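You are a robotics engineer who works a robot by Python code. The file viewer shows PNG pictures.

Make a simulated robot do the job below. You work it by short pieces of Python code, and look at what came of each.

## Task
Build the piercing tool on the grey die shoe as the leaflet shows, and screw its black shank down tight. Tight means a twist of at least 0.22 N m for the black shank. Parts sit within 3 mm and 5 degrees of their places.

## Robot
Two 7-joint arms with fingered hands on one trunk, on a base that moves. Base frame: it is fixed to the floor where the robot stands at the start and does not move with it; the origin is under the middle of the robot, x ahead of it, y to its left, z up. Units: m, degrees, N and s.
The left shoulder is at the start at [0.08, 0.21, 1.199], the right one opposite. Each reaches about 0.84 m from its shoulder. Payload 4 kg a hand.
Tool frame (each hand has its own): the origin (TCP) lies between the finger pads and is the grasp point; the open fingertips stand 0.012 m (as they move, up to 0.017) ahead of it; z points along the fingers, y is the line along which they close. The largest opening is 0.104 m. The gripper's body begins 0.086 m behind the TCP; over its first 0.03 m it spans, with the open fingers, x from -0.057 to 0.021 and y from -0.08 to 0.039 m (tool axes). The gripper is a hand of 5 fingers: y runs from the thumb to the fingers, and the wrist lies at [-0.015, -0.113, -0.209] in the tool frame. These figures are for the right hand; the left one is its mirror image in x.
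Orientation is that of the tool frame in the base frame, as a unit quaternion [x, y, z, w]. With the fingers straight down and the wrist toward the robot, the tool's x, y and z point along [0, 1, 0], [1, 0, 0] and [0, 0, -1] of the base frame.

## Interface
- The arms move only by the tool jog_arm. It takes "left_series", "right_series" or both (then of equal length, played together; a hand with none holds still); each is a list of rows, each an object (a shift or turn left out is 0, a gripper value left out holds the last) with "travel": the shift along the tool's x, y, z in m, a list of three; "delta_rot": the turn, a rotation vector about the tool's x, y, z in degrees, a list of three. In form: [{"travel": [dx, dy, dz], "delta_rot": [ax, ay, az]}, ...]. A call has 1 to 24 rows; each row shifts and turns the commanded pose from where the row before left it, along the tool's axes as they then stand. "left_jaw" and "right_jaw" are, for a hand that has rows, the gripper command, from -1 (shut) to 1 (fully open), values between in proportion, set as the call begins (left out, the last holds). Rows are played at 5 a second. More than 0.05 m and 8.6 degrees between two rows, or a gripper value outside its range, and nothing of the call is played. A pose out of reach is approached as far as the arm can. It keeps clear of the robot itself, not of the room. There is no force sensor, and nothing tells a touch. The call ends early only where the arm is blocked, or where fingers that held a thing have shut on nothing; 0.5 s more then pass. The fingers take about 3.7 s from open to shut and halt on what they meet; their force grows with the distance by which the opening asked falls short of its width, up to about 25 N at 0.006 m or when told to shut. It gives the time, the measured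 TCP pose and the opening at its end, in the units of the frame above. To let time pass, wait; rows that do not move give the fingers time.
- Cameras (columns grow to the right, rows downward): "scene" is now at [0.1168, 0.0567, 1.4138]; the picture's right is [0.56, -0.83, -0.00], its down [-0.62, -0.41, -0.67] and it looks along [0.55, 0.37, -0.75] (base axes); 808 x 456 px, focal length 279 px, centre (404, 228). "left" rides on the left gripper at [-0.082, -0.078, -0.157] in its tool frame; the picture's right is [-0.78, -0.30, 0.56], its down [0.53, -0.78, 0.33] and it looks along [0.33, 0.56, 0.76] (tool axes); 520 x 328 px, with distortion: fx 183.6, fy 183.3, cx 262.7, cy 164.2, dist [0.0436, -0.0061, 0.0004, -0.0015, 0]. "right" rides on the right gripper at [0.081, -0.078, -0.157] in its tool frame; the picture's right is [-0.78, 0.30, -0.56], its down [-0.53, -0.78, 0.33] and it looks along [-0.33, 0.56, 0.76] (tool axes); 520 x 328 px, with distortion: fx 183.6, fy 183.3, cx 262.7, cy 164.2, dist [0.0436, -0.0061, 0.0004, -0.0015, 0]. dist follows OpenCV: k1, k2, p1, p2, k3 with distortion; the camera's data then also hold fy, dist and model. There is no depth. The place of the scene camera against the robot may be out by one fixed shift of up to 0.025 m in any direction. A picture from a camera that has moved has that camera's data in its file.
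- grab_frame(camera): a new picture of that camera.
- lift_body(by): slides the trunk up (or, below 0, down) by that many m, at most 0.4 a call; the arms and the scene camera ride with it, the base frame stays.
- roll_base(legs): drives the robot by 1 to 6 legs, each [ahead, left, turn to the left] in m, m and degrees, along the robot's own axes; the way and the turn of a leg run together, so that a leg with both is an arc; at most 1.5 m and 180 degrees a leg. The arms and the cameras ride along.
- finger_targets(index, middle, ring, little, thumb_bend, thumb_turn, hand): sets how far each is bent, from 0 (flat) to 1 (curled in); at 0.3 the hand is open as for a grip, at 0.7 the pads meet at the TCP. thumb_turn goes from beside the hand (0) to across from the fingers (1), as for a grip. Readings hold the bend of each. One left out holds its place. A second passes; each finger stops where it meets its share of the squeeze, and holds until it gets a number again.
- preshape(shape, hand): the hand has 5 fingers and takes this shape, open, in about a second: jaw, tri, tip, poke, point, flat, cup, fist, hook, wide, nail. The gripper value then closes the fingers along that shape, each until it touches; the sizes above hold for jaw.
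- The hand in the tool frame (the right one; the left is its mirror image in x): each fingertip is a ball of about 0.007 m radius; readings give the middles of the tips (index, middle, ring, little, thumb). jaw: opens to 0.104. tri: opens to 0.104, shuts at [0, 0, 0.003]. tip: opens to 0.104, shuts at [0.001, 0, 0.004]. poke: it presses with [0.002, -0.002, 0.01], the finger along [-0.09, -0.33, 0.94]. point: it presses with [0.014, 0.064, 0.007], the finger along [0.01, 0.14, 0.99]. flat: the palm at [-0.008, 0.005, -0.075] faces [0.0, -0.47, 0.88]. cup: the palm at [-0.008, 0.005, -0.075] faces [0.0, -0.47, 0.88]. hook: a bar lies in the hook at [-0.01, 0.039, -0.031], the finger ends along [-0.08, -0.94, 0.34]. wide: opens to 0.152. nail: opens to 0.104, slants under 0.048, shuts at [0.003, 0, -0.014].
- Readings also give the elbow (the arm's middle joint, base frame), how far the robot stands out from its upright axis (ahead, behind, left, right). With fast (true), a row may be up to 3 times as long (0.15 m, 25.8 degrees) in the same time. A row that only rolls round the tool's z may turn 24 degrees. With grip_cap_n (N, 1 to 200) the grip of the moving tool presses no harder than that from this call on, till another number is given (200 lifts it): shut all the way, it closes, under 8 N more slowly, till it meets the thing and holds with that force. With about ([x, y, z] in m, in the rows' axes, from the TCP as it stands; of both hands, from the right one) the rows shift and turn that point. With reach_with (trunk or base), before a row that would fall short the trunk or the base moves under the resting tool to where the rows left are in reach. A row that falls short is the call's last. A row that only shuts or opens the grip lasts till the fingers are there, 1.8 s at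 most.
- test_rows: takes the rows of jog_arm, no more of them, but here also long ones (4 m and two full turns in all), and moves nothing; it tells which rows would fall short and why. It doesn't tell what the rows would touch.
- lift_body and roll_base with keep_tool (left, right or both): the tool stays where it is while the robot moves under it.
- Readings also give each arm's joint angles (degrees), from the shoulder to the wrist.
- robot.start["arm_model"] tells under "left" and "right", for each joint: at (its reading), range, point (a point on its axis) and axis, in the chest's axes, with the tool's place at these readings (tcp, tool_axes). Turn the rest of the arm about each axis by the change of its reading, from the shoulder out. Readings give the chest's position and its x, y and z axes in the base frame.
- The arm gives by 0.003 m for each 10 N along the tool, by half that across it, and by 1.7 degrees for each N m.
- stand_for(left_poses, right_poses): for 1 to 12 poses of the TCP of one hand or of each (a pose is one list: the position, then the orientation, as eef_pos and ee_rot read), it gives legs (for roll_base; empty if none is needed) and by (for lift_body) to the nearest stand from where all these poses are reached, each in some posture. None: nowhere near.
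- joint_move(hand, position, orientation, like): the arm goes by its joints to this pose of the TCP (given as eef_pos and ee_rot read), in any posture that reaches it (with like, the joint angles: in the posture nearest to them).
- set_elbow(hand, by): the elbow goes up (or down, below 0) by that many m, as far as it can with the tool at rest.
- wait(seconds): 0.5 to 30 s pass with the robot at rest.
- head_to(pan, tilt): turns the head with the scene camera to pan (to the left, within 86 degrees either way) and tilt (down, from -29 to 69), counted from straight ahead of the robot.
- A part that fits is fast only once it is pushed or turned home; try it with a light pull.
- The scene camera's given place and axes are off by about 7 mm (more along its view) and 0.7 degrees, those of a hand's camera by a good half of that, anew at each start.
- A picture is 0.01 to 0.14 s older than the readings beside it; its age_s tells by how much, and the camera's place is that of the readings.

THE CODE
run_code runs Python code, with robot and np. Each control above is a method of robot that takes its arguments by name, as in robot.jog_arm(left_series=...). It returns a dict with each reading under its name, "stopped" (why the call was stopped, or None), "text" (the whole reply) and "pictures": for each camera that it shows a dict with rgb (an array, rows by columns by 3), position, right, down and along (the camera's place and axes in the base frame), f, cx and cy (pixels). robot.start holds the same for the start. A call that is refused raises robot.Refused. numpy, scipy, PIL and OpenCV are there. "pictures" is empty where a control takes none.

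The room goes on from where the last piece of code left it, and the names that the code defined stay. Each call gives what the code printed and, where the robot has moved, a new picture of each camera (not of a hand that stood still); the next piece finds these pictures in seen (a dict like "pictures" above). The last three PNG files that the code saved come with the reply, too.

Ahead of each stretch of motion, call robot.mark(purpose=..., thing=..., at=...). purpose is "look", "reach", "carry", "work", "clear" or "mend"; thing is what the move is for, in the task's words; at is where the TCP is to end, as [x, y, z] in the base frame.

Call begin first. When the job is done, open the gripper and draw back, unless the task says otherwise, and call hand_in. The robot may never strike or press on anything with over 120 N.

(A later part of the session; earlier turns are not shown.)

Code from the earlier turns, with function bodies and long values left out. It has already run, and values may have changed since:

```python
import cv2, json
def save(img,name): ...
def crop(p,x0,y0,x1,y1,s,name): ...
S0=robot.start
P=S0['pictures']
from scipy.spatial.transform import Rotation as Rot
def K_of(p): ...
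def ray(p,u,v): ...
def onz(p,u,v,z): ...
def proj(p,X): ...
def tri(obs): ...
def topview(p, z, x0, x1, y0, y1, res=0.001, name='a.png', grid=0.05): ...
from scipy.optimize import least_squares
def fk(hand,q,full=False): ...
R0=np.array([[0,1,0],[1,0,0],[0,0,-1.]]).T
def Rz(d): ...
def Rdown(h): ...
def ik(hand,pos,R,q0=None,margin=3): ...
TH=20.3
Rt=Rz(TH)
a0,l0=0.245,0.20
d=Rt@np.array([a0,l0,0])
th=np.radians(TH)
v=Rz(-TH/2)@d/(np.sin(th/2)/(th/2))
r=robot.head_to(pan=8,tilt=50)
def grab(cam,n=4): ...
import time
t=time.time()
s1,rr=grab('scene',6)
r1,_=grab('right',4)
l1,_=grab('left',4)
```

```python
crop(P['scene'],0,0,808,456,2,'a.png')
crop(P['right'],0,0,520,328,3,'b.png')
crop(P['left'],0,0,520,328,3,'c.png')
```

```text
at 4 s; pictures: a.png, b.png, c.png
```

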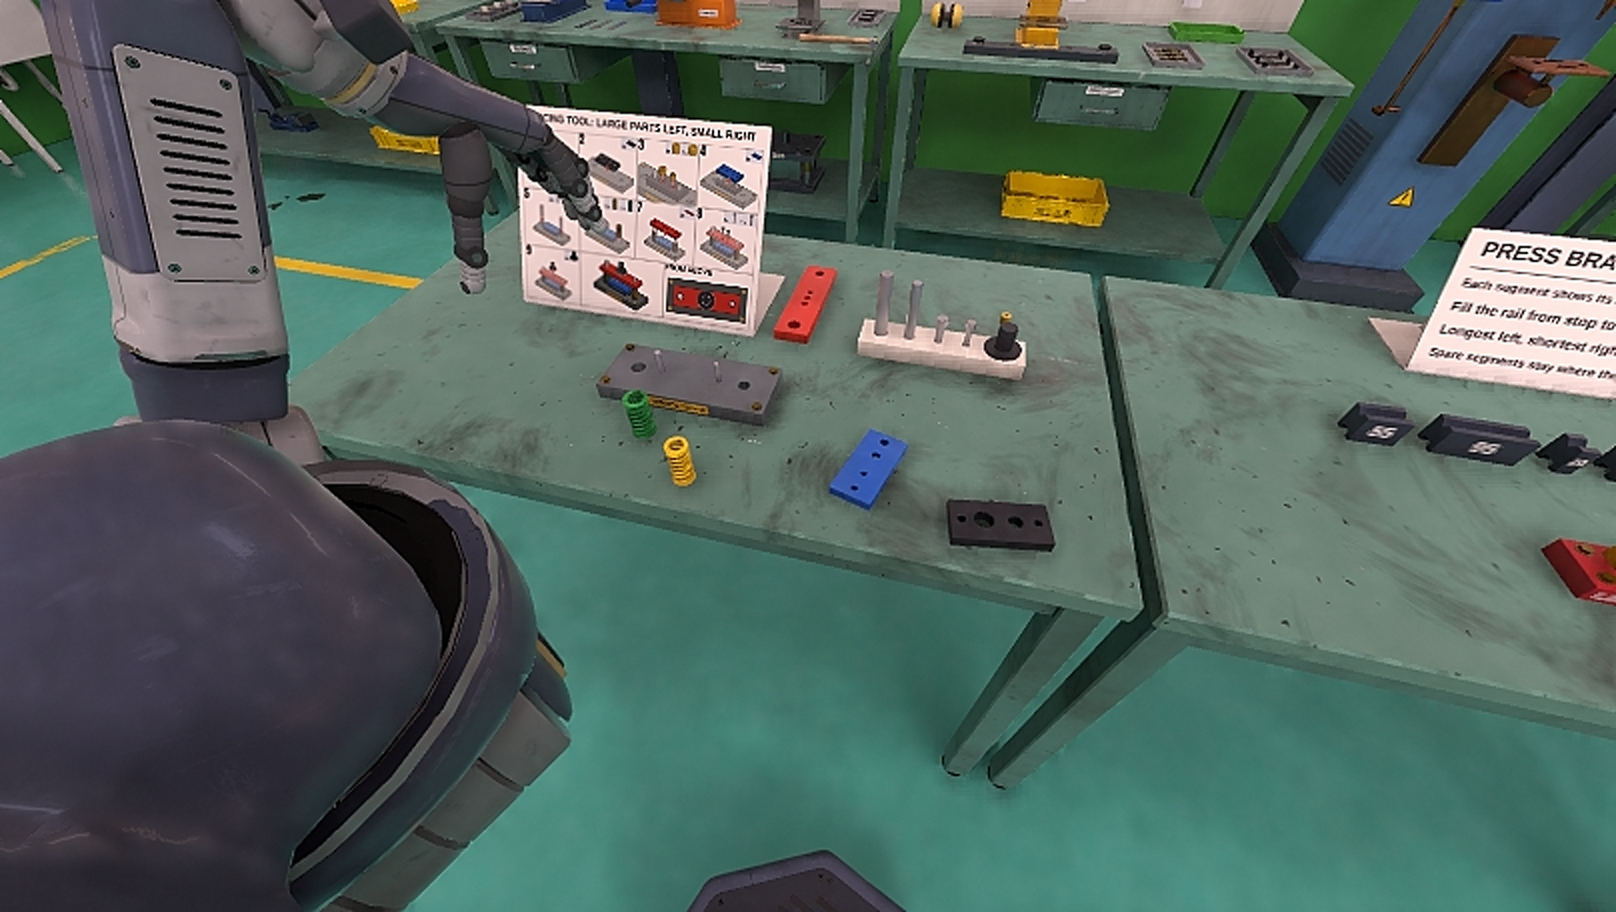

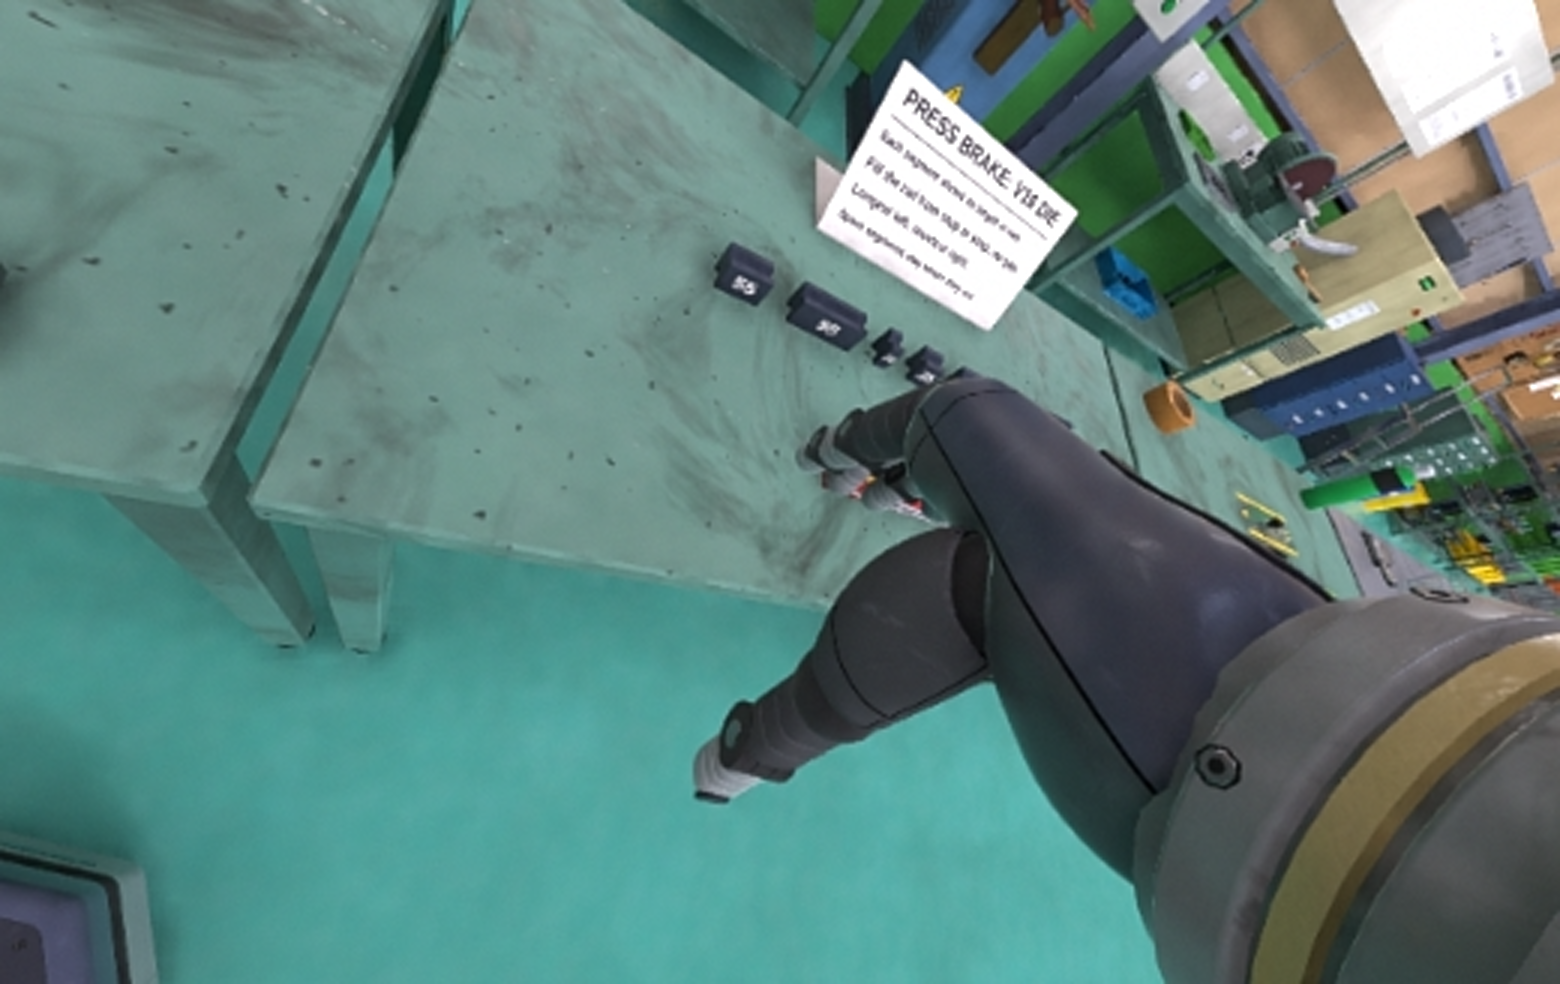

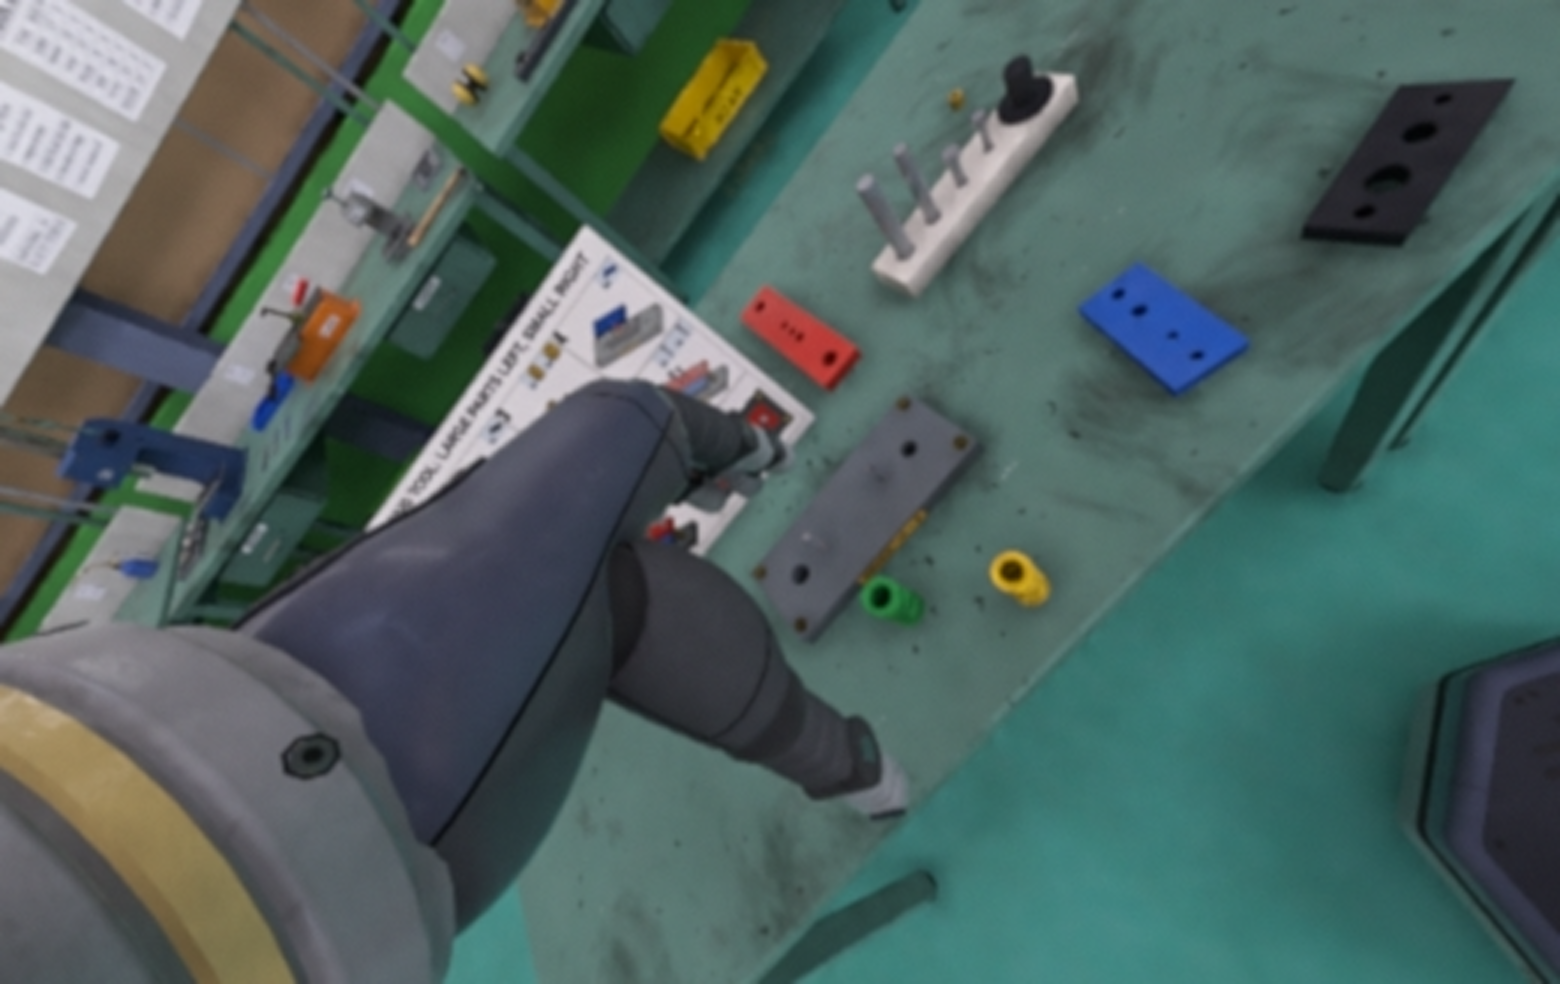

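```python
def toW(p):
    q=dict(p)
    for k in('position','right','down','along'): q[k]=Rt.T@np.array(p[k])
    M=np.stack([q['right'],q['down'],q['along']],1);U,_,V=np.linalg.svd(M);M=U@V
    q['right'],q['down'],q['along']=M.T
    q['M0']=M;q['p0']=q['position'].copy()
    if 'flt' not in q: q['flt']=q['rgb'].astype(np.float32)
    return q
def pose(r,h): return Rt.T@np.array(r[h+'_eef_pos']),Rt.T@Rot.from_quat(r[h+'_ee_rot']).as_matrix()
def posefk(r,h):
    T,A=fk(h,r[h+'_joint angles']);C=np.array(r['chest axes']).T
    return Rt.T@(C@T+np.array(r['chest position'])),Rt.T@C@A
last=r
print(repr(r['right_eef_pos']),repr(r['right_ee_rot']),r['right_joint angles'])
for rr_,pp,h in [(S0,P['right'],'right'),(r,r1,'right'),(S0,P['left'],'left'),(r,l1,'left')]:
    p=toW(pp)
    for T,A in (pose(rr_,h),posefk(rr_,h)):
        print(h,T,A.T@(p['position']-T),(A.T@p['M0']).T.ravel())
```

```text
[0.7819, 0.1546, 1.132] [0.571, 0.821, -0.002, 0.0] [48.7, 75.6, -38.1, 89.5, 52.8, -104.3, 15.2]
right [ 0.3957 -0.4964  1.1318] [ 0.0836 -0.0786 -0.1563] [-0.7768  0.2936 -0.5571 -0.5336 -0.7768  0.3346 -0.3345  0.5572  0.7601]
right [ 0.3935 -0.4945  1.1321] [ 0.0826 -0.0752 -0.1563] [-0.7762  0.2968 -0.5562 -0.5343 -0.7779  0.3307 -0.3346  0.5539  0.7624]
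right [ 0.787  -0.1263  1.132 ] [ 0.081  -0.0775 -0.157 ] [-0.7776  0.2931 -0.5562 -0.5327 -0.777   0.3354 -0.3339  0.5572  0.7603]
right [ 0.7855 -0.1259  1.1339] [ 0.0808 -0.0757 -0.1553] [-0.7759  0.2967 -0.5568 -0.5352 -0.7769  0.3317 -0.3342  0.5552  0.7616]
left [0.4927 0.3214 1.1756] [-0.0791 -0.0783 -0.156 ] [-0.7763 -0.297   0.556   0.5348 -0.7772  0.3315  0.3337  0.5547  0.7622]
left [0.491  0.3234 1.1754] [-0.0803 -0.076  -0.1562] [-0.7761 -0.2981  0.5558  0.5355 -0.777   0.331   0.3331  0.5545  0.7626]
left [0.5956 0.6763 1.176 ] [-0.082  -0.078  -0.1562] [-0.776  -0.2965  0.5567  0.5359 -0.7754  0.3341  0.3326  0.5576  0.7605]
left [0.5941 0.6753 1.1774] [-0.0811 -0.0757 -0.1552] [-0.7773 -0.2967  0.5549  0.5337 -0.7779  0.3316  0.3332  0.5539  0.763 ]
at 4 s; pictures: none, as the robot has not moved
```

```python
from scipy import ndimage as ndi
PICS=[]
def addpic(p,cam,stand,tag):
    q=toW(p);q['cam']=cam;q['stand']=stand;q['tag']=tag;q['id']=len(PICS);PICS.append(q);return q
s0=addpic(P['scene'],'scene',0,'s0');r0=addpic(P['right'],'right',0,'r0');l0_=addpic(P['left'],'left',0,'l0')
s1w=addpic(s1,'scene',1,'s1');r1w=addpic(r1,'right',1,'r1');l1w=addpic(l1,'left',1,'l1')
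ZT=0.88
ims=[topview(p,ZT,0.44,1.14,-0.3,0.5,0.001,None,grid=0.1) for p in (s1w,r1w,l0_,s0)]
save(np.hstack(ims[:2]),'a.png');save(np.hstack(ims[2:]),'b.png')
```

```text
at 4 s; pictures: a.png, b.png
```

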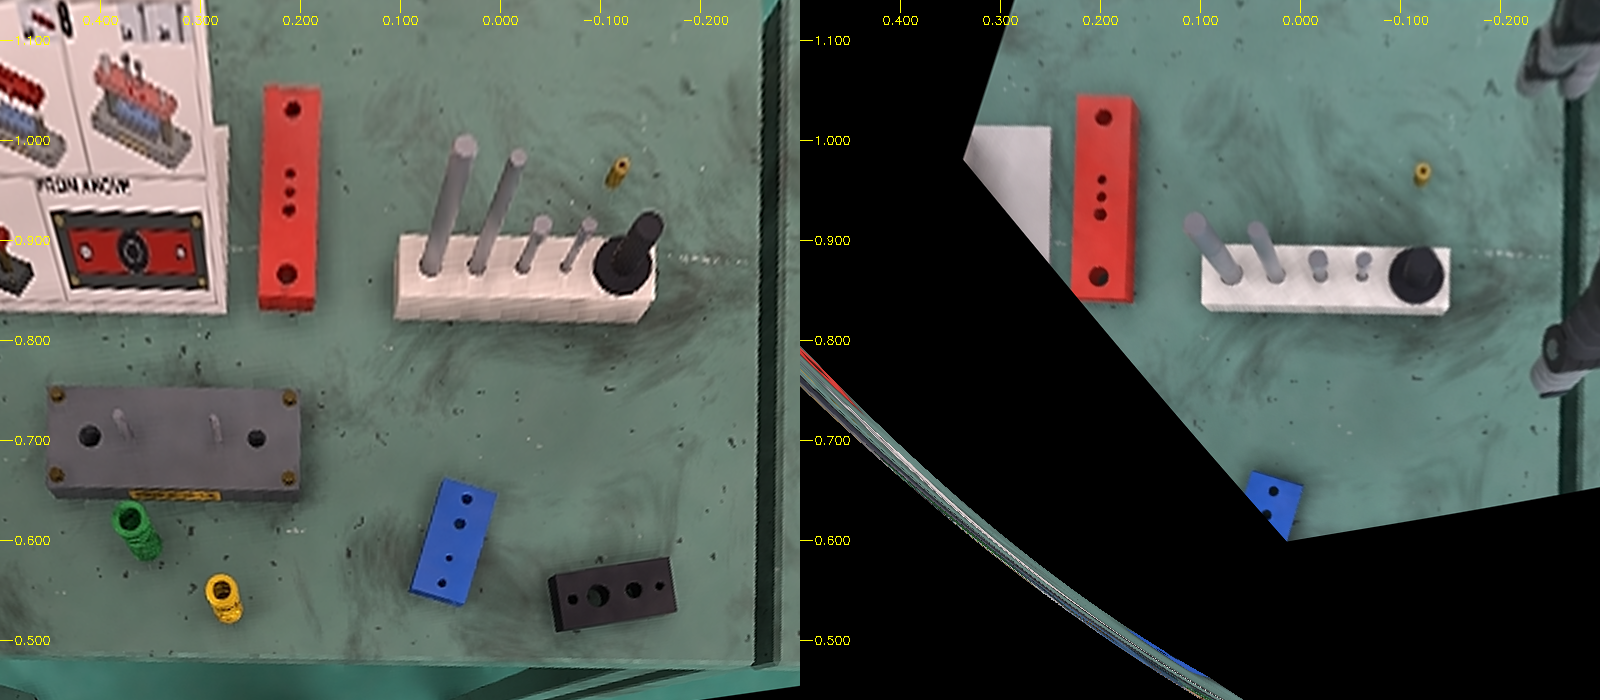

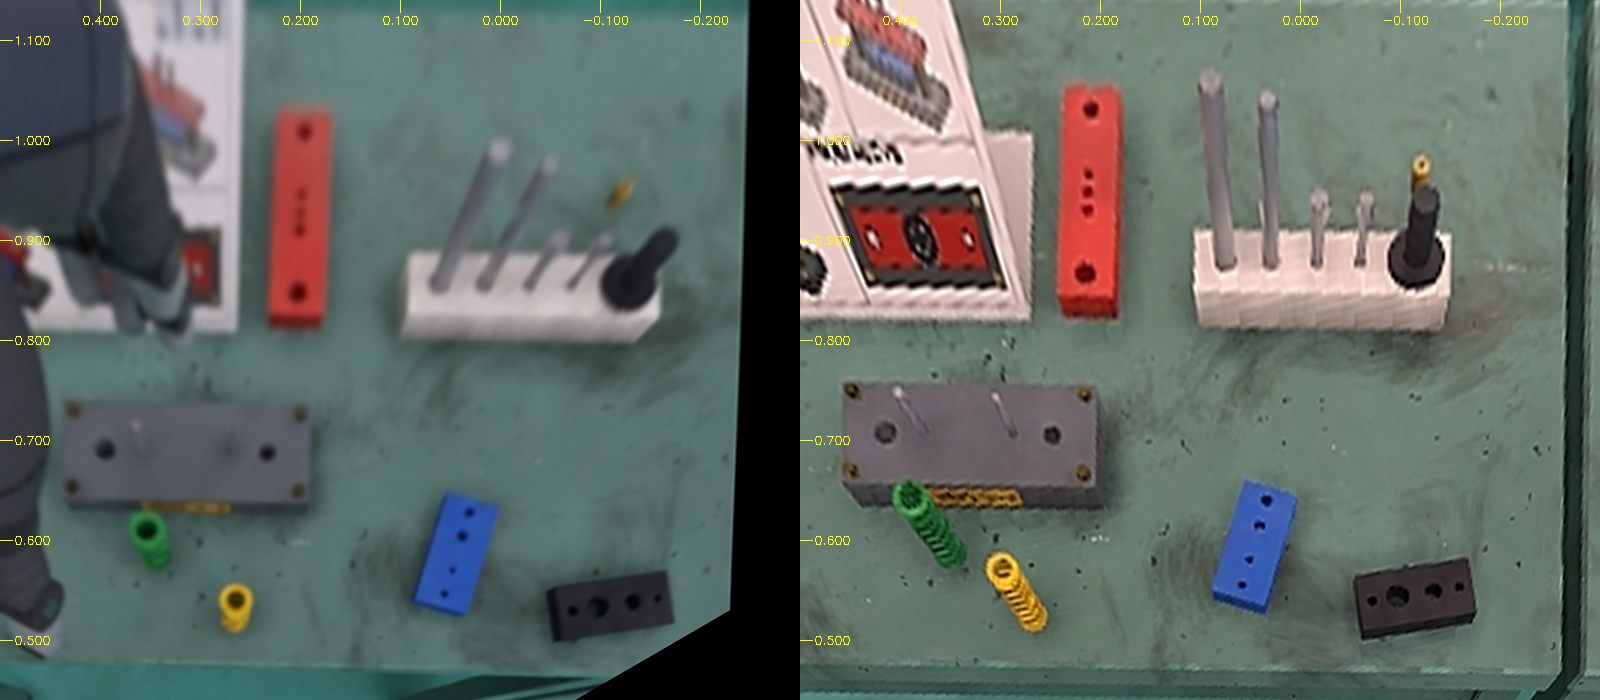

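```python
from scipy.spatial.transform import Slerp
from scipy.interpolate import PchipInterpolator
CMD={}
for h in('left','right'):
    T,A=pose(last,h);CMD[h]=[T,Rdown(0.05)]
LOG=[]
def mark(purpose,thing,atW): robot.mark(purpose=purpose,thing=thing,at=[float(x) for x in Rt@np.array(atW)])
def asR(x): return Rdown(x) if np.isscalar(x) else np.array(x)
def plan(h,wps,step=0.035,dstep=7.5,blend=0.03,n=None,ease=True):
    Ps=[CMD[h][0]]+[np.array(w[0],float) for w in wps];Rs=[CMD[h][1]]
    for w in wps: Rs.append(Rs[-1] if w[1] is None else asR(w[1]))
    dp=[];dq=[]
    for i in range(len(wps)):
        L=max(np.linalg.norm(Ps[i+1]-Ps[i]),np.degrees(Rot.from_matrix(Rs[i].T@Rs[i+1]).magnitude())/dstep*step,1e-5)
        m=max(2,int(L/0.0005));ts=np.linspace(0,1,m+1)[(1 if i else 0):]
        dp+=[Ps[i]+(Ps[i+1]-Ps[i])*t for t in ts];dq+=list(Slerp([0,1],Rot.from_matrix([Rs[i],Rs[i+1]]))(ts).as_quat())
    dp=np.array(dp);dq=np.array(dq)
    for i in range(1,len(dq)):
        if dq[i]@dq[i-1]<0: dq[i]*=-1
    k=int(blend/0.0005)
    if len(wps)>1 and k>0 and len(dp)>k+1:
        def sm(a):
            e=np.vstack([2*a[0]-a[k:0:-1],a,2*a[-1]-a[-2:-k-2:-1]]);return ndi.uniform_filter1d(e,2*k+1,axis=0)[k:-k]
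        dp=sm(dp);dq=sm(dq)
    RR=Rot.from_quat(dq)
    ds=np.maximum(np.linalg.norm(np.diff(dp,axis=0),axis=1)/step,np.degrees((RR[:-1].inv()*RR[1:]).magnitude())/dstep)+1e-9
    s=np.r_[0,np.cumsum(ds)]
    if n is None: n=int(np.ceil(s[-1]+(1 if ease and s[-1]>1.5 else 0)-1e-6))
    n=max(n,1);w=np.ones(n)
    if ease and n>2: w[0]=w[-1]=0.5
    u=np.cumsum(w)/w.sum()*s[-1];u[-1]=s[-1]
    pp=np.stack([np.interp(u,s,dp[:,j]) for j in range(3)],1);rr=Slerp(s,RR)(np.minimum(u,s[-1])).as_matrix()
    rows=[];p,R=CMD[h]
    for a,b in zip(pp,rr):
        rows.append({'travel':[float(x) for x in R.T@(a-p)],'delta_rot':[float(x) for x in np.degrees(Rot.from_matrix(R.T@b).as_rotvec())]});p,R=a,b
    return rows,(p,R),(pp,rr)
def ang(R):
    v=np.degrees(Rot.from_matrix(R@R0.T).as_euler('zxy'));return np.round(v,2)   # heading, tilt x, tilt y
def report(r,h):
    T,A=pose(r,h)
    print(h,'t',r['clock'],'stop',r['stopped'],'pos',T,'-cmd mm',np.round((T-CMD[h][0])*1000,1),'ang',ang(A),'w',r[h+'_grip_width'],'q',r[h+'_joint angles'],'elb',Rt.T@np.array(r[h+'_elbow']),'chestz',r['chest position'][2])
    extra=[l for l in r['text'].split('\n') if not l.startswith(('clock','left_','right_','trunk travel','robot x','stands out','chest','head pan'))]
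    if extra: print('  ',extra)
def jaw(w): return float(np.clip(2*w/0.104-1,-1,1))
def go(h,wps,w=None,cap=None,test=False,hold=0,**kw):
    global last
    rows,end,_=plan(h,wps,**kw)
    rows+=[{'travel':[0,0,0],'delta_rot':[0,0,0]}]*hold
    if test:
        r=robot.test_rows(**{h+'_series':rows});print(len(rows),'rows:',r['text']);return r
    a={h+'_series':rows}
    if w is not None: a[h+'_jaw']=jaw(w)
    if cap is not None: a['grip_cap_n']=cap
    r=robot.jog_arm(**a);CMD[h]=list(end);last=r;LOG.append((h,end,r));report(r,h);return r
def grip(h,w,cap=None,n=1):
    global last
    a={h+'_series':[{'travel':[0,0,0],'delta_rot':[0,0,0]}]*n,h+'_jaw':jaw(w)}
    if cap is not None: a['grip_cap_n']=cap
    r=robot.jog_arm(**a);last=r;LOG.append((h,tuple(CMD[h]),r));report(r,h);print('  tips',r[h+'_fingertips'],r[h+'_bend']);return r
def shot(cam,tag,n=None):
    p,_=grab(cam,n or {'right':10,'left':6,'scene':2}[cam]);q=addpic(p,cam,1,tag);q['read']=last
    q['cmd']={h:(CMD[h][0].copy(),CMD[h][1].copy()) for h in CMD};return q
mark('reach','black die plate',[0.535,-0.113,0.895])
last=robot.preshape(shape='tri',hand='right');report(last,'right');print(last['right_fingertips'])
r1b=shot('right','r1b');print(r1b['p0'],r1w['p0'])
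go('right',[([0.535,-0.113,0.99],8.5)],test=True)
```

```text
right t 4.8 stop None pos [ 0.7868 -0.1263  1.1321] -cmd mm [-0.1 -0.1  0.1] ang [ 0.06 -0.13  0.19] w 0.1021 q [48.7, 75.6, -38.1, 89.5, 52.8, -104.3, 15.2] elb [ 0.506  -0.2329  1.1108] chestz 1.1997
[[0.0079, 0.0584, 0.0033], [-0.0088, 0.0596, 0.0034], [-0.0252, -0.0083, -0.0509], [-0.0372, -0.0088, -0.056], [0.0003, -0.0594, 0.0024]]
[ 0.7099 -0.0451  1.2892] [ 0.7099 -0.045   1.2891]
10 rows: every row is in reach
right fingertips at the last pose, as now bent (base frame): [[0.587, 0.114, 0.987], [0.596, 0.1, 0.986], [0.545, 0.054, 1.042], [0.55, 0.043, 1.047], [0.488, 0.051, 0.989]]
at 5 s; pictures: scene
```

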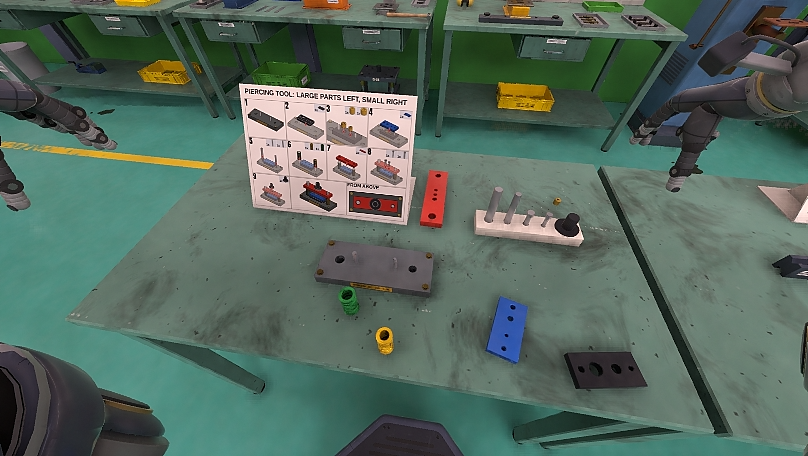

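```python
go('right',[([0.535,-0.113,0.975],8.5)],w=0.08)
r2=shot('right','r2');s2=shot('scene','s2')
print(r2['p0']-r1b['p0'], CMD['right'][1].T@(r2['p0']-CMD['right'][0]), r1b['cmd']['right'][1].T@(r1b['p0']-r1b['cmd']['right'][0]))
T,A=pose(last,'right');print(A.T@(r2['p0']-T))
print(s2['p0'],s1w['p0'],last['right_fingertips'])
crop(r2,0,0,520,328,3,'a.png')
```

```text
right t 7.7 stop None pos [ 0.5357 -0.1122  0.9754] -cmd mm [0.7 0.8 0.4] ang [ 8.52 -0.09 -0.07] w 0.0804 q [106.8, 26.1, -57.4, 139.8, 57.6, -111.5, -13.1] elb [ 0.2745 -0.1221  0.9271] chestz 1.1996
   ["right joints allow a turn about the tool's z of: [10.0, -220.0]"]
[-0.2643  0.0007 -0.1569] [ 0.0811 -0.0783 -0.1573] [ 0.0813 -0.077  -0.1572]
[ 0.0802 -0.0789 -0.1571]
[0.3738 0.2162 1.4109] [0.3751 0.2159 1.4107] [[0.0081, 0.0475, 0.0043], [-0.0098, 0.0474, 0.0037], [-0.0248, -0.0074, -0.055], [-0.0358, -0.0082, -0.0621], [-0.0006, -0.0479, 0.0027]]
at 8 s; pictures: scene, right, a.png
```

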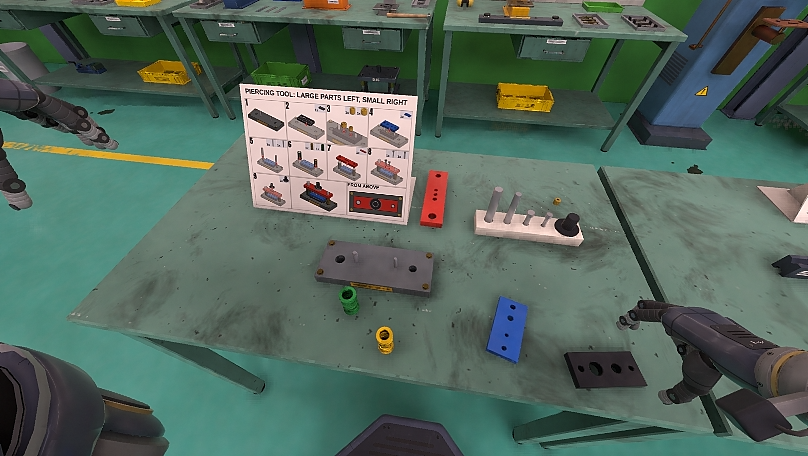

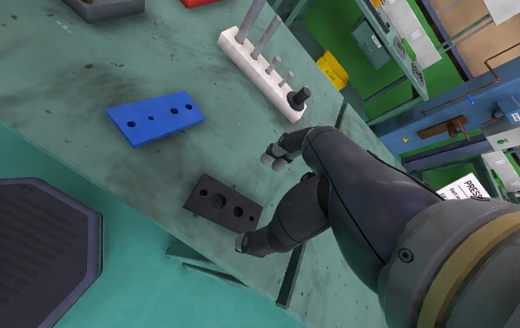

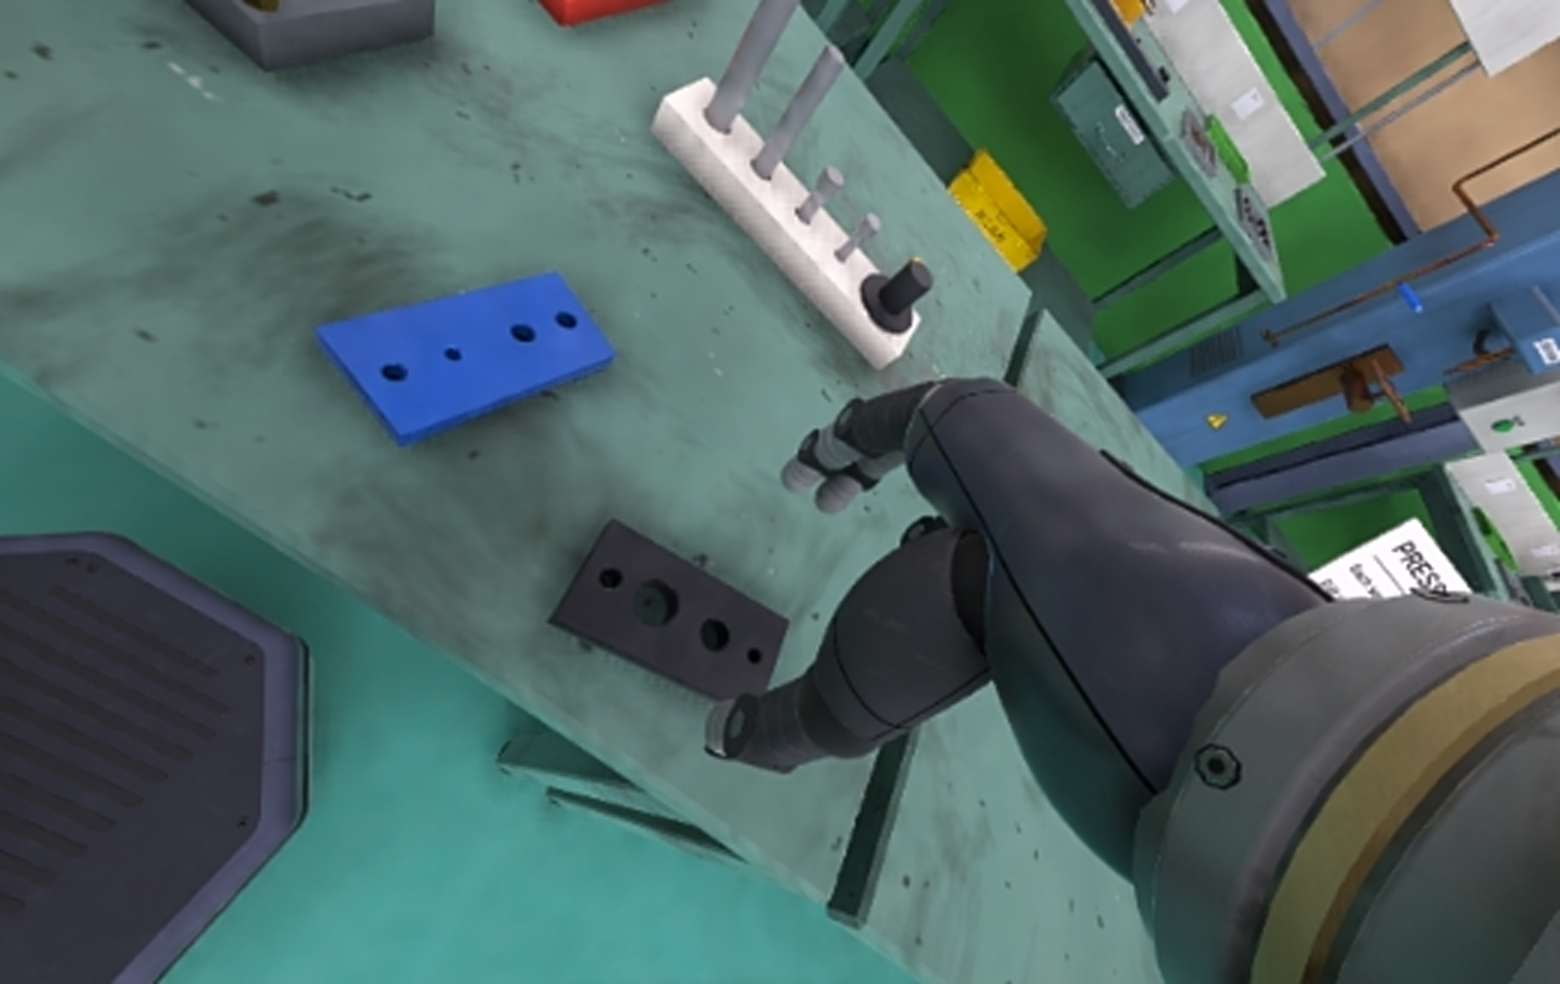

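```python
def detect(p):
    im=p['flt'];g=np.log(im@np.array([.3,.5,.2],np.float32)+5)
    sg={'left':1.1,'right':0.9,'scene':0.9}[p['cam']]
    a=cv2.GaussianBlur(g,(0,0),sg);bg=cv2.GaussianBlur(ndi.median_filter(a,9),(0,0),1.5)
    D=bg-a
    b=cv2.GaussianBlur(im,(0,0),0.8);R_,G_,B_=b[...,0],b[...,1],b[...,2]
    tab=(G_>R_*(1.0 if p['cam']=='scene' else 1.08))&(G_<R_*1.5)&(G_>B_*0.99)&(G_<B_*1.25)&(G_>60)
    out=[]
    for pol in(1,-1):
        E=D*pol;mx=(E==ndi.maximum_filter(E,5))&(E>0.035)
        for v,u in zip(*np.nonzero(mx)):
            if u<6 or v<6 or u>im.shape[1]-7 or v>im.shape[0]-7: continue
            t=tab[v-5:v+6,u-5:u+6]
            if np.r_[t[0],t[-1],t[:,0],t[:,-1]].mean()<0.93: continue
            e=E[v-5:v+6,u-5:u+6];lab,_=ndi.label(e>0.45*E[v,u]);m=lab==lab[5,5]
            if m[0].any() or m[-1].any() or m[:,0].any() or m[:,-1].any() or e[m].max()>E[v,u]: continue
            w=(e-0.45*E[v,u])*m;cy,cx=ndi.center_of_mass(w)
            X=onz(p,u-5+cx,v-5+cy,ZT)
            if ray(p,u,v)[1][2]<-0.3 and 0.485<X[0]<1.12 and -0.6<X[1]<0.76 and not(-0.3<X[1]<-0.24): out.append((u-5+cx,v-5+cy,pol,E[v,u]))
    p['blobs']=np.array(out).reshape(-1,4);return p['blobs']
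def rays(p,uv):
    uv=np.asarray(uv,float).reshape(-1,1,2)
    xy=cv2.undistortPointsIter(uv,K_of(p),np.array(p.get('dist',np.zeros(5)),float),None,None,(3,50,1e-9))[:,0]
    return xy[:,:1]*p['right']+xy[:,1:]*p['down']+p['along']
def back(p,uv,z):
    d=rays(p,uv);return p['position']+d*((z-p['position'][2])/d[:,2])[:,None]
for p in PICS: print(p['tag'],len(detect(p)))
def showblobs(p,s=2):
    im=cv2.resize(p['rgb'],None,fx=s,fy=s,interpolation=cv2.INTER_CUBIC)
    for u,v,pol,e in p['blobs']: cv2.circle(im,(int((u+.5)*s),int((v+.5)*s)),8,(255,0,0) if pol>0 else (255,255,0),1)
    return im
save(showblobs(s1w),'a.png');save(showblobs(r2,3),'b.png')
```

```text
s0 190
r0 74
l0 41
s1 312
r1 116
l1 38
r1b 120
r2 75
s2 307
at 8 s; pictures: a.png, b.png
```

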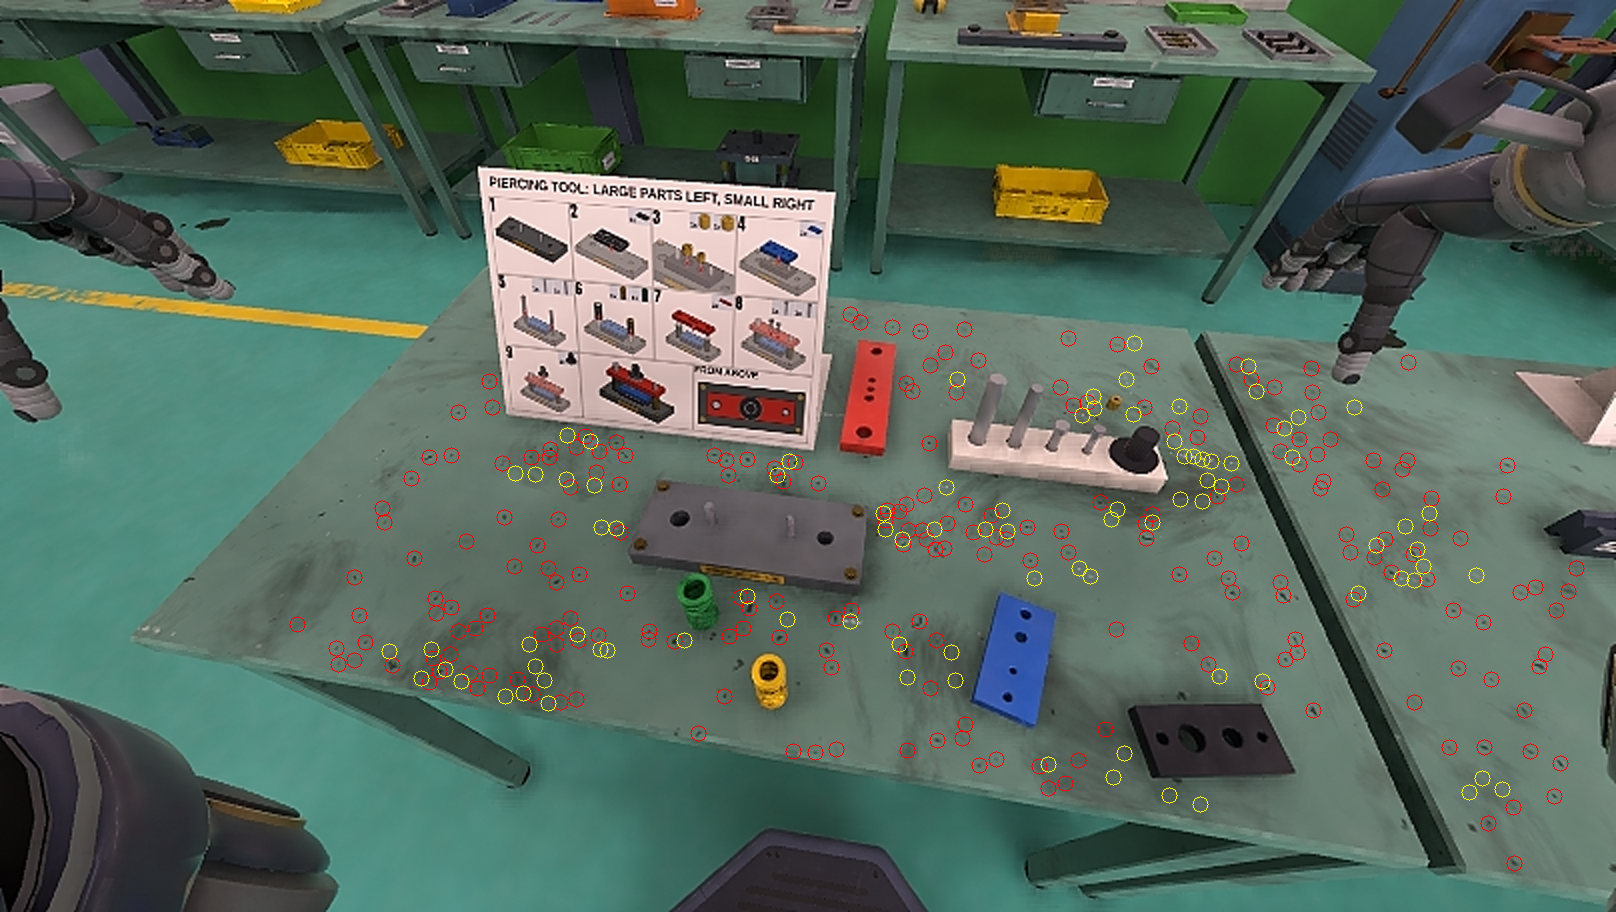

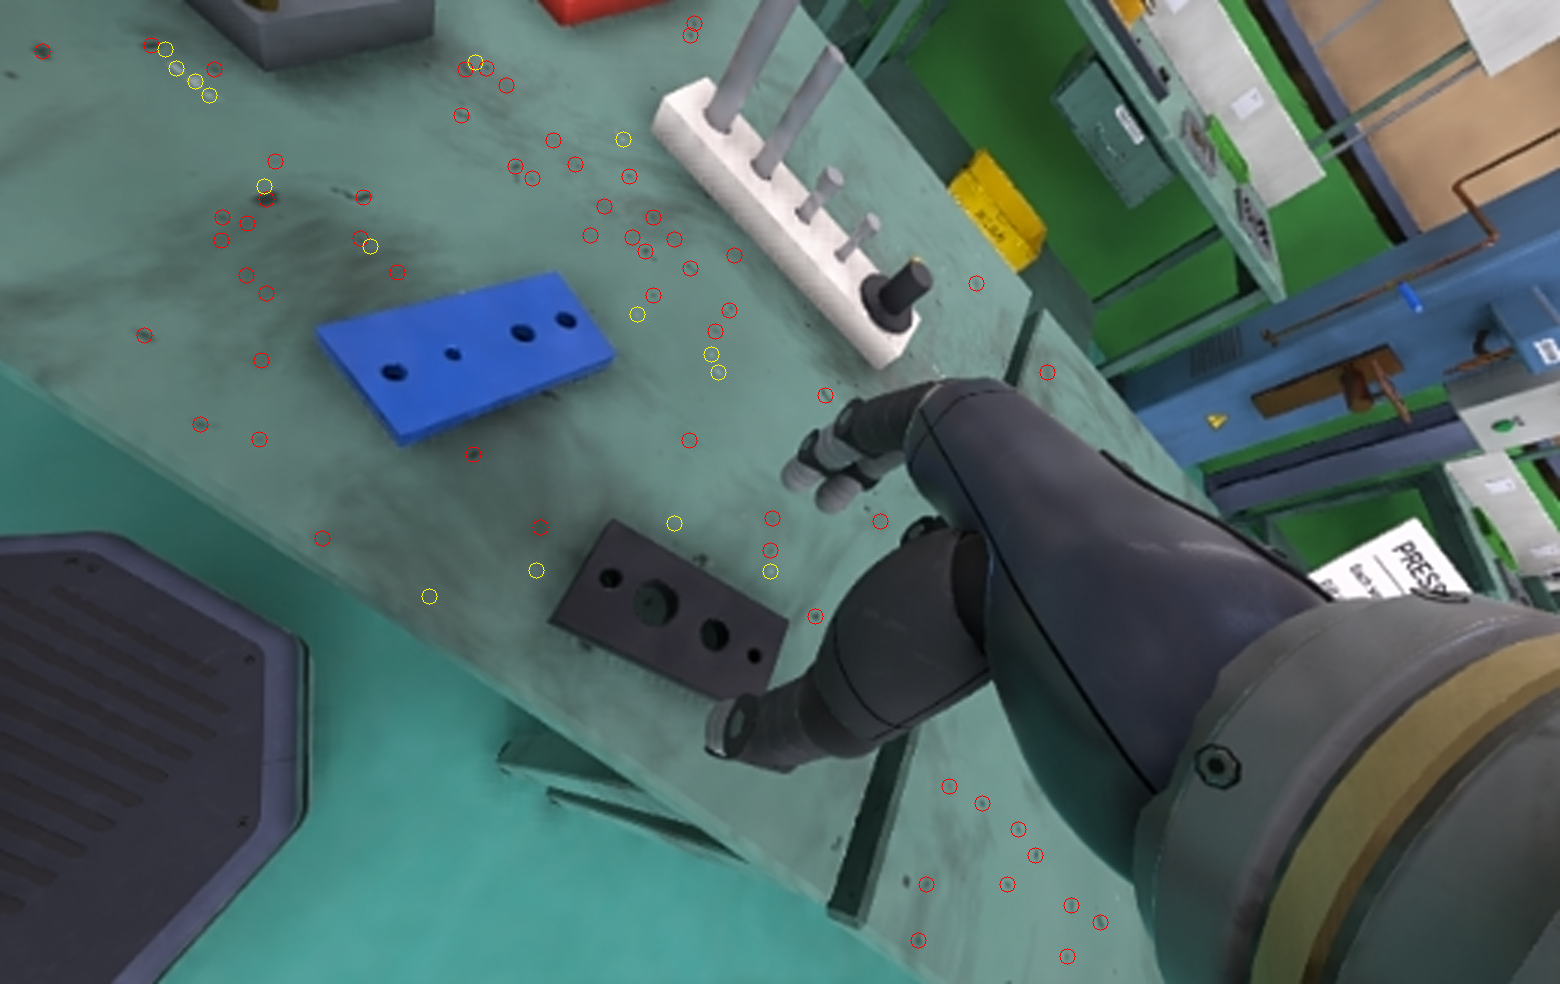

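```python
from scipy.spatial import cKDTree
import scipy.sparse as sp
from scipy.sparse.linalg import spsolve
CAMS=['scene','right','left']
CAL={c:np.zeros(9) for c in CAMS}   # dt(3, m, cam axes), drot(3, rad), dcx,dcy,df(rel)
CAL['scene'][6:8]=-0.5
ZT2=0.88
def setpose(p,d=None):
    if 'k0' not in p: p['k0']=(p['f'],p.get('fy',p['f']),p['cx'],p['cy'])
    c=CAL[p['cam']]
    if d is None: d=c[:6].copy()
    p['d']=np.array(d);p['position']=p['p0']+p['M0']@d[:3];M=p['M0']@Rot.from_rotvec(d[3:6]).as_matrix();p['M']=M
    p['right'],p['down'],p['along']=M.T
    k=p['k0'];p['f']=k[0]*(1+c[8]);p['fy']=k[1]*(1+c[8]);p['cx']=k[2]+c[6];p['cy']=k[3]+c[7]
def _pr(c,k,D):
    x=c[:,0]/c[:,2];y=c[:,1]/c[:,2];r2=np.minimum(x*x+y*y,5.5);s=1+D[...,0]*r2+D[...,1]*r2*r2
    xd=x*s+2*D[...,2]*x*y+D[...,3]*(r2+2*x*x);yd=y*s+D[...,2]*(r2+2*y*y)+2*D[...,3]*x*y
    return np.stack([xd*k[...,0]+k[...,2],yd*k[...,1]+k[...,3]],1)
def proj(p,X):
    X=np.atleast_2d(np.array(X,float))-p['position'];c=X@np.stack([p['right'],p['down'],p['along']],1);c[:,2]=np.maximum(c[:,2],1e-3)
    return _pr(c,np.array([p['f'],p.get('fy',p['f']),p['cx'],p['cy']]),np.array(p.get('dist',np.zeros(5))))
for p in PICS: setpose(p)
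def lm3(L): return np.c_[L[:,:2],np.where(L[:,1]<-0.27,ZT2,ZT)]
LM=np.c_[back(s1w,s1w['blobs'][:,:2],ZT)[:,:2],s1w['blobs'][:,2]]
def register(p,LMs=None,search=0.02,st=0.01,sr=0.02,verbose=True):
    L=LM if LMs is None else LMs
    if 'd' not in p: setpose(p)
    if 'blobs' not in p: detect(p)
    B=p['blobs'];d0=CAL[p['cam']][:6].copy();setpose(p,d0)
    if len(B)<6: print(p['tag'],'few blobs');return
    X=back(p,B[:,:2],ZT)[:,:2];tree=cKDTree(L)
    prs=[(i,j) for i,js in enumerate(tree.query_ball_point(np.c_[X,B[:,2]],search)) for j in js]
    if len(prs)<5: print(p['tag'],'few pairs');return
    prs=np.array(prs);dv=L[prs[:,1],:2]-X[prs[:,0]];wt=np.minimum(B[prs[:,0],3],0.15)
    sc_=(np.exp(-((dv[:,None]-dv[None])**2).sum(2)/2/0.0018**2)*wt).sum(1);sh=dv[sc_.argmax()]
    d=d0.copy();d[:3]+=p['M0'].T@np.r_[sh,0];setpose(p,d)
    for thr in (0.004,0.004,0.004,0.003,0.003,0.002):
        X=back(p,B[:,:2],ZT)[:,:2];ds,js=tree.query(np.c_[X,B[:,2]]);m=ds<thr
        w=np.clip(B[m,3]/0.1,0.4,1)[:,None]
        def f(x):
            setpose(p,x);return np.r_[((proj(p,lm3(L[js[m]]))-B[m,:2])*w).ravel()/0.25,(x-d0)[:3]/st,(x-d0)[3:]/sr]
        r=least_squares(f,d,loss='soft_l1',x_scale=0.001);d=r.x;setpose(p,d)
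    if verbose: print(p['tag'],'matched',m.sum(),'/',len(B),'med px',round(np.median(np.abs(r.fun[:-6]))*0.25,2),'dt mm',np.round(p['M0']@(d-d0)[:3]*1000,1),'dr',np.round(np.degrees(p['M0']@(d-d0)[3:]),2))
for p in PICS: register(p,search=0.03)
def tracks(pics,thr=0.0022):
    L=[];obs=[]
    for p in pics:
        B=p['blobs']
        if len(B)==0: continue
        X=np.c_[back(p,B[:,:2],ZT)[:,:2],B[:,2]]
        if L: ds,js=cKDTree(np.array([np.mean(l,0) for l in L])).query(X)
        else: ds=np.ones(len(X));js=ds
        for i in range(len(X)):
            if ds[i]<thr: j=js[i];L[j].append(X[i])
            else: j=len(L);L.append([X[i]])
            obs.append((p['bi'],j,B[i,0],B[i,1],B[i,3]))
    obs=np.array(obs);L=np.array([np.mean(l,0) for l in L])
    C=np.array([p['position'] for p in pics])[obs[:,0].astype(int)];j=obs[:,1].astype(int)
    mx=np.full((len(L),3),-9.);mn=-mx.copy();np.maximum.at(mx,j,C);np.minimum.at(mn,j,C)
    keep=np.linalg.norm(mx-mn,axis=1)>0.04;new=np.cumsum(keep)-1
    obs=obs[keep[j]];obs[:,1]=new[obs[:,1].astype(int)]
    return L[keep],obs
EXTRA=[]  # extra linear priors on a camera's mount: (cam, vector9, value, sigma)
def BA(pics=None,verbose=True,its=6):
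    global LM,ZT,ZT2,COV
    pics=[p for p in (pics or PICS) if p.get('use',True) and 'blobs' in p]
    for i,p in enumerate(pics): p['bi']=i
    L,obs=tracks(pics);pi=obs[:,0].astype(int);li=obs[:,1].astype(int);n=len(pics)
    ci=np.array([CAMS.index(p['cam']) for p in pics]);P0=np.array([p['p0'] for p in pics]);M0=np.array([p['M0'] for p in pics]);K0=np.array([p['k0'] for p in pics]);DD=np.array([p.get('dist',np.zeros(5)) for p in pics])
    tb=(L[:,1]<-0.27).astype(int);w0=np.clip(obs[:,4]/0.1,0.4,1)/0.2
    oC=6*n;oZ=oC+27;oL=oZ+2
    x=np.r_[np.ravel([p['d'] for p in pics]),np.ravel([CAL[c] for c in CAMS]),ZT,ZT2,L[:,:2].ravel()]
    idx=np.c_[6*pi[:,None]+np.arange(6),oC+9*ci[pi][:,None]+np.arange(6,9),oZ+tb[li],oL+2*li[:,None]+np.arange(2)]
    def f(V):
        X=np.c_[V[:,10:12],V[:,9]];c=np.einsum('nji,nj->ni',M0[pi],X-P0[pi])-V[:,:3]
        c=Rot.from_rotvec(-V[:,3:6]).apply(c);k=K0[pi].copy();k[:,:2]*=1+V[:,8:9];k[:,2:]+=V[:,6:8]
        return _pr(c,k,DD[pi])-obs[:,2:4]
    rows=[];
    A=sp.lil_matrix((6*n+27+2+len(EXTRA),len(x)));b=np.zeros(A.shape[0])
    for i,p in enumerate(pics):
        s=np.r_[[0.0006]*3,[0.0012]*3]*(3 if p['stand']==0 else 1)
        for j in range(6): A[6*i+j,6*i+j]=1/s[j];A[6*i+j,oC+9*ci[i]+j]=-1/s[j]
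    for c in range(3):
        s=np.r_[[0.007 if c==0 else 0.003]*3,[0.01 if c==0 else 0.006]*3,0.4,0.4,0.002]
        for j in range(9): A[oC+9*c+j,oC+9*c+j]=1/s[j]
        b[oC+9*c+6:oC+9*c+8]=(-0.5 if c==0 else -0.3)/0.4
    A[oZ,oZ]=1/0.05;b[oZ]=0.88/0.05;A[oZ+1,oZ+1]=1/0.003;A[oZ+1,oZ]=-1/0.003
    for i,(c,v,val,s) in enumerate(EXTRA):
        A[oZ+2+i,oC+9*CAMS.index(c):oC+9*CAMS.index(c)+9]=v/s;b[oZ+2+i]=val/s
    A=A.tocsr()
    for it in range(its):
        V=x[idx];r=f(V);e=np.linalg.norm(r,axis=1)*w0;w=w0/np.sqrt(1+(e/2)**2)
        J=np.stack([(f(V+1e-6*np.eye(12)[j])-r)/1e-6 for j in range(12)],2)*w[:,None,None]
        Js=sp.csr_matrix((J.ravel(),(np.repeat(np.arange(2*len(obs)),12),np.repeat(idx,2,axis=0).ravel())),shape=(2*len(obs),len(x)))
        H=(Js.T@Js+A.T@A).tocsc();g=Js.T@(r*w[:,None]).ravel()+A.T@(A@x-b)
        x=x-spsolve(H,g)
    E=np.zeros((len(x),29));E[oC:oL]=np.eye(29);COV=spsolve(H,E)[oC:oL];sd=np.sqrt(np.diag(COV))
    for c in range(3): CAL[CAMS[c]]=x[oC+9*c:oC+9*c+9].copy()
    ZT,ZT2=x[oZ:oL];LM=np.c_[x[oL:].reshape(-1,2),L[:,2]]
    for i,p in enumerate(pics): setpose(p,x[6*i:6*i+6])
    if verbose:
        print('LM',len(LM),'obs',len(obs),'med px',np.round(np.median(np.abs(r)),3),'ZT',round(ZT,4),round(ZT2,4),'+-',round(sd[27]*1000,1))
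        for c in range(3):
            v=CAL[CAMS[c]];print(CAMS[c],np.round(v[:3]*1000,1),'+-',np.round(sd[9*c:9*c+3]*1000,1),np.round(np.degrees(v[3:6]),2),np.round(v[6:],3))
        if verbose>1:
            for p in pics:
                dd=p['d']-CAL[p['cam']][:6];print('  ',p['tag'],(pi==p['bi']).sum(),np.round(p['M0']@dd[:3]*1000,1),np.round(np.degrees(p['M0']@dd[3:]),2))
r1b['use']=False;s2['use']=False
BA(verbose=0);BA(verbose=2)
```

```text
s0 matched 112 / 190 med px 0.08 dt mm [ 8.   5.6 -0.5] dr [ 0.01 -0.04  0.02]
r0 matched 42 / 74 med px 0.06 dt mm [-2.1 19.6 17.9] dr [0.02 0.11 0.12]
l0 matched 24 / 41 med px 0.05 dt mm [ 4.6  2.9 14.9] dr [0.25 0.09 0.44]
s1 matched 312 / 312 med px 0.0 dt mm [0. 0. 0.] dr [0. 0. 0.]
r1 matched 68 / 116 med px 0.09 dt mm [-12.7   9.5  17.6] dr [0.   0.22 0.17]
l1 matched 11 / 38 med px 0.21 dt mm [12.8 11.  -3.9] dr [-1.95  0.7  -0.63]
r1b matched 70 / 120 med px 0.08 dt mm [-12.7   9.5  17.6] dr [0.   0.23 0.17]
r2 matched 5 / 75 med px 0.12 dt mm [16.9 13.3  0.2] dr [ 0.19 -0.23 -0.09]
s2 matched 262 / 307 med px 0.04 dt mm [ 0.  0. -0.] dr [0. 0. 0.]
LM 213 obs 573 med px 0.061 ZT 0.851 0.851 +- 2.3
scene [2.4 8.2 9.1] +- [2.  2.1 2.3] [0.07 0.12 0.06] [-0.595 -0.495  0.001]
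right [ 1.3  2.1 -2.6] +- [2.  1.9 2.1] [-0.02 -0.01 -0.05] [-0.451 -0.354  0.   ]
left [-3.5 -0.9  2.4] +- [2.2 2.1 2.1] [-0.26 -0.23 -0.1 ] [-0.074 -0.373  0.001]
   s0 136 [-0.6 -0.  -0.3] [-0.01 -0.02 -0.  ]
   r0 57 [-0.1 -0.2 -0.1] [-0.06 -0.01 -0.03]
   l0 29 [ 1.1 -0.3  0.3] [ 0.03 -0.07  0.03]
   s1 189 [ 0.1 -0.  -0.1] [ 0.  0. -0.]
   r1 74 [-0.1 -0.  -0.2] [0.02 0.03 0.03]
   l1 34 [-0.   0.1 -0. ] [0.   0.01 0.01]
   r2 54 [-0.  -0.   0.3] [-0.01 -0.03 -0.02]
at 8 s; pictures: none, as the robot has not moved
```

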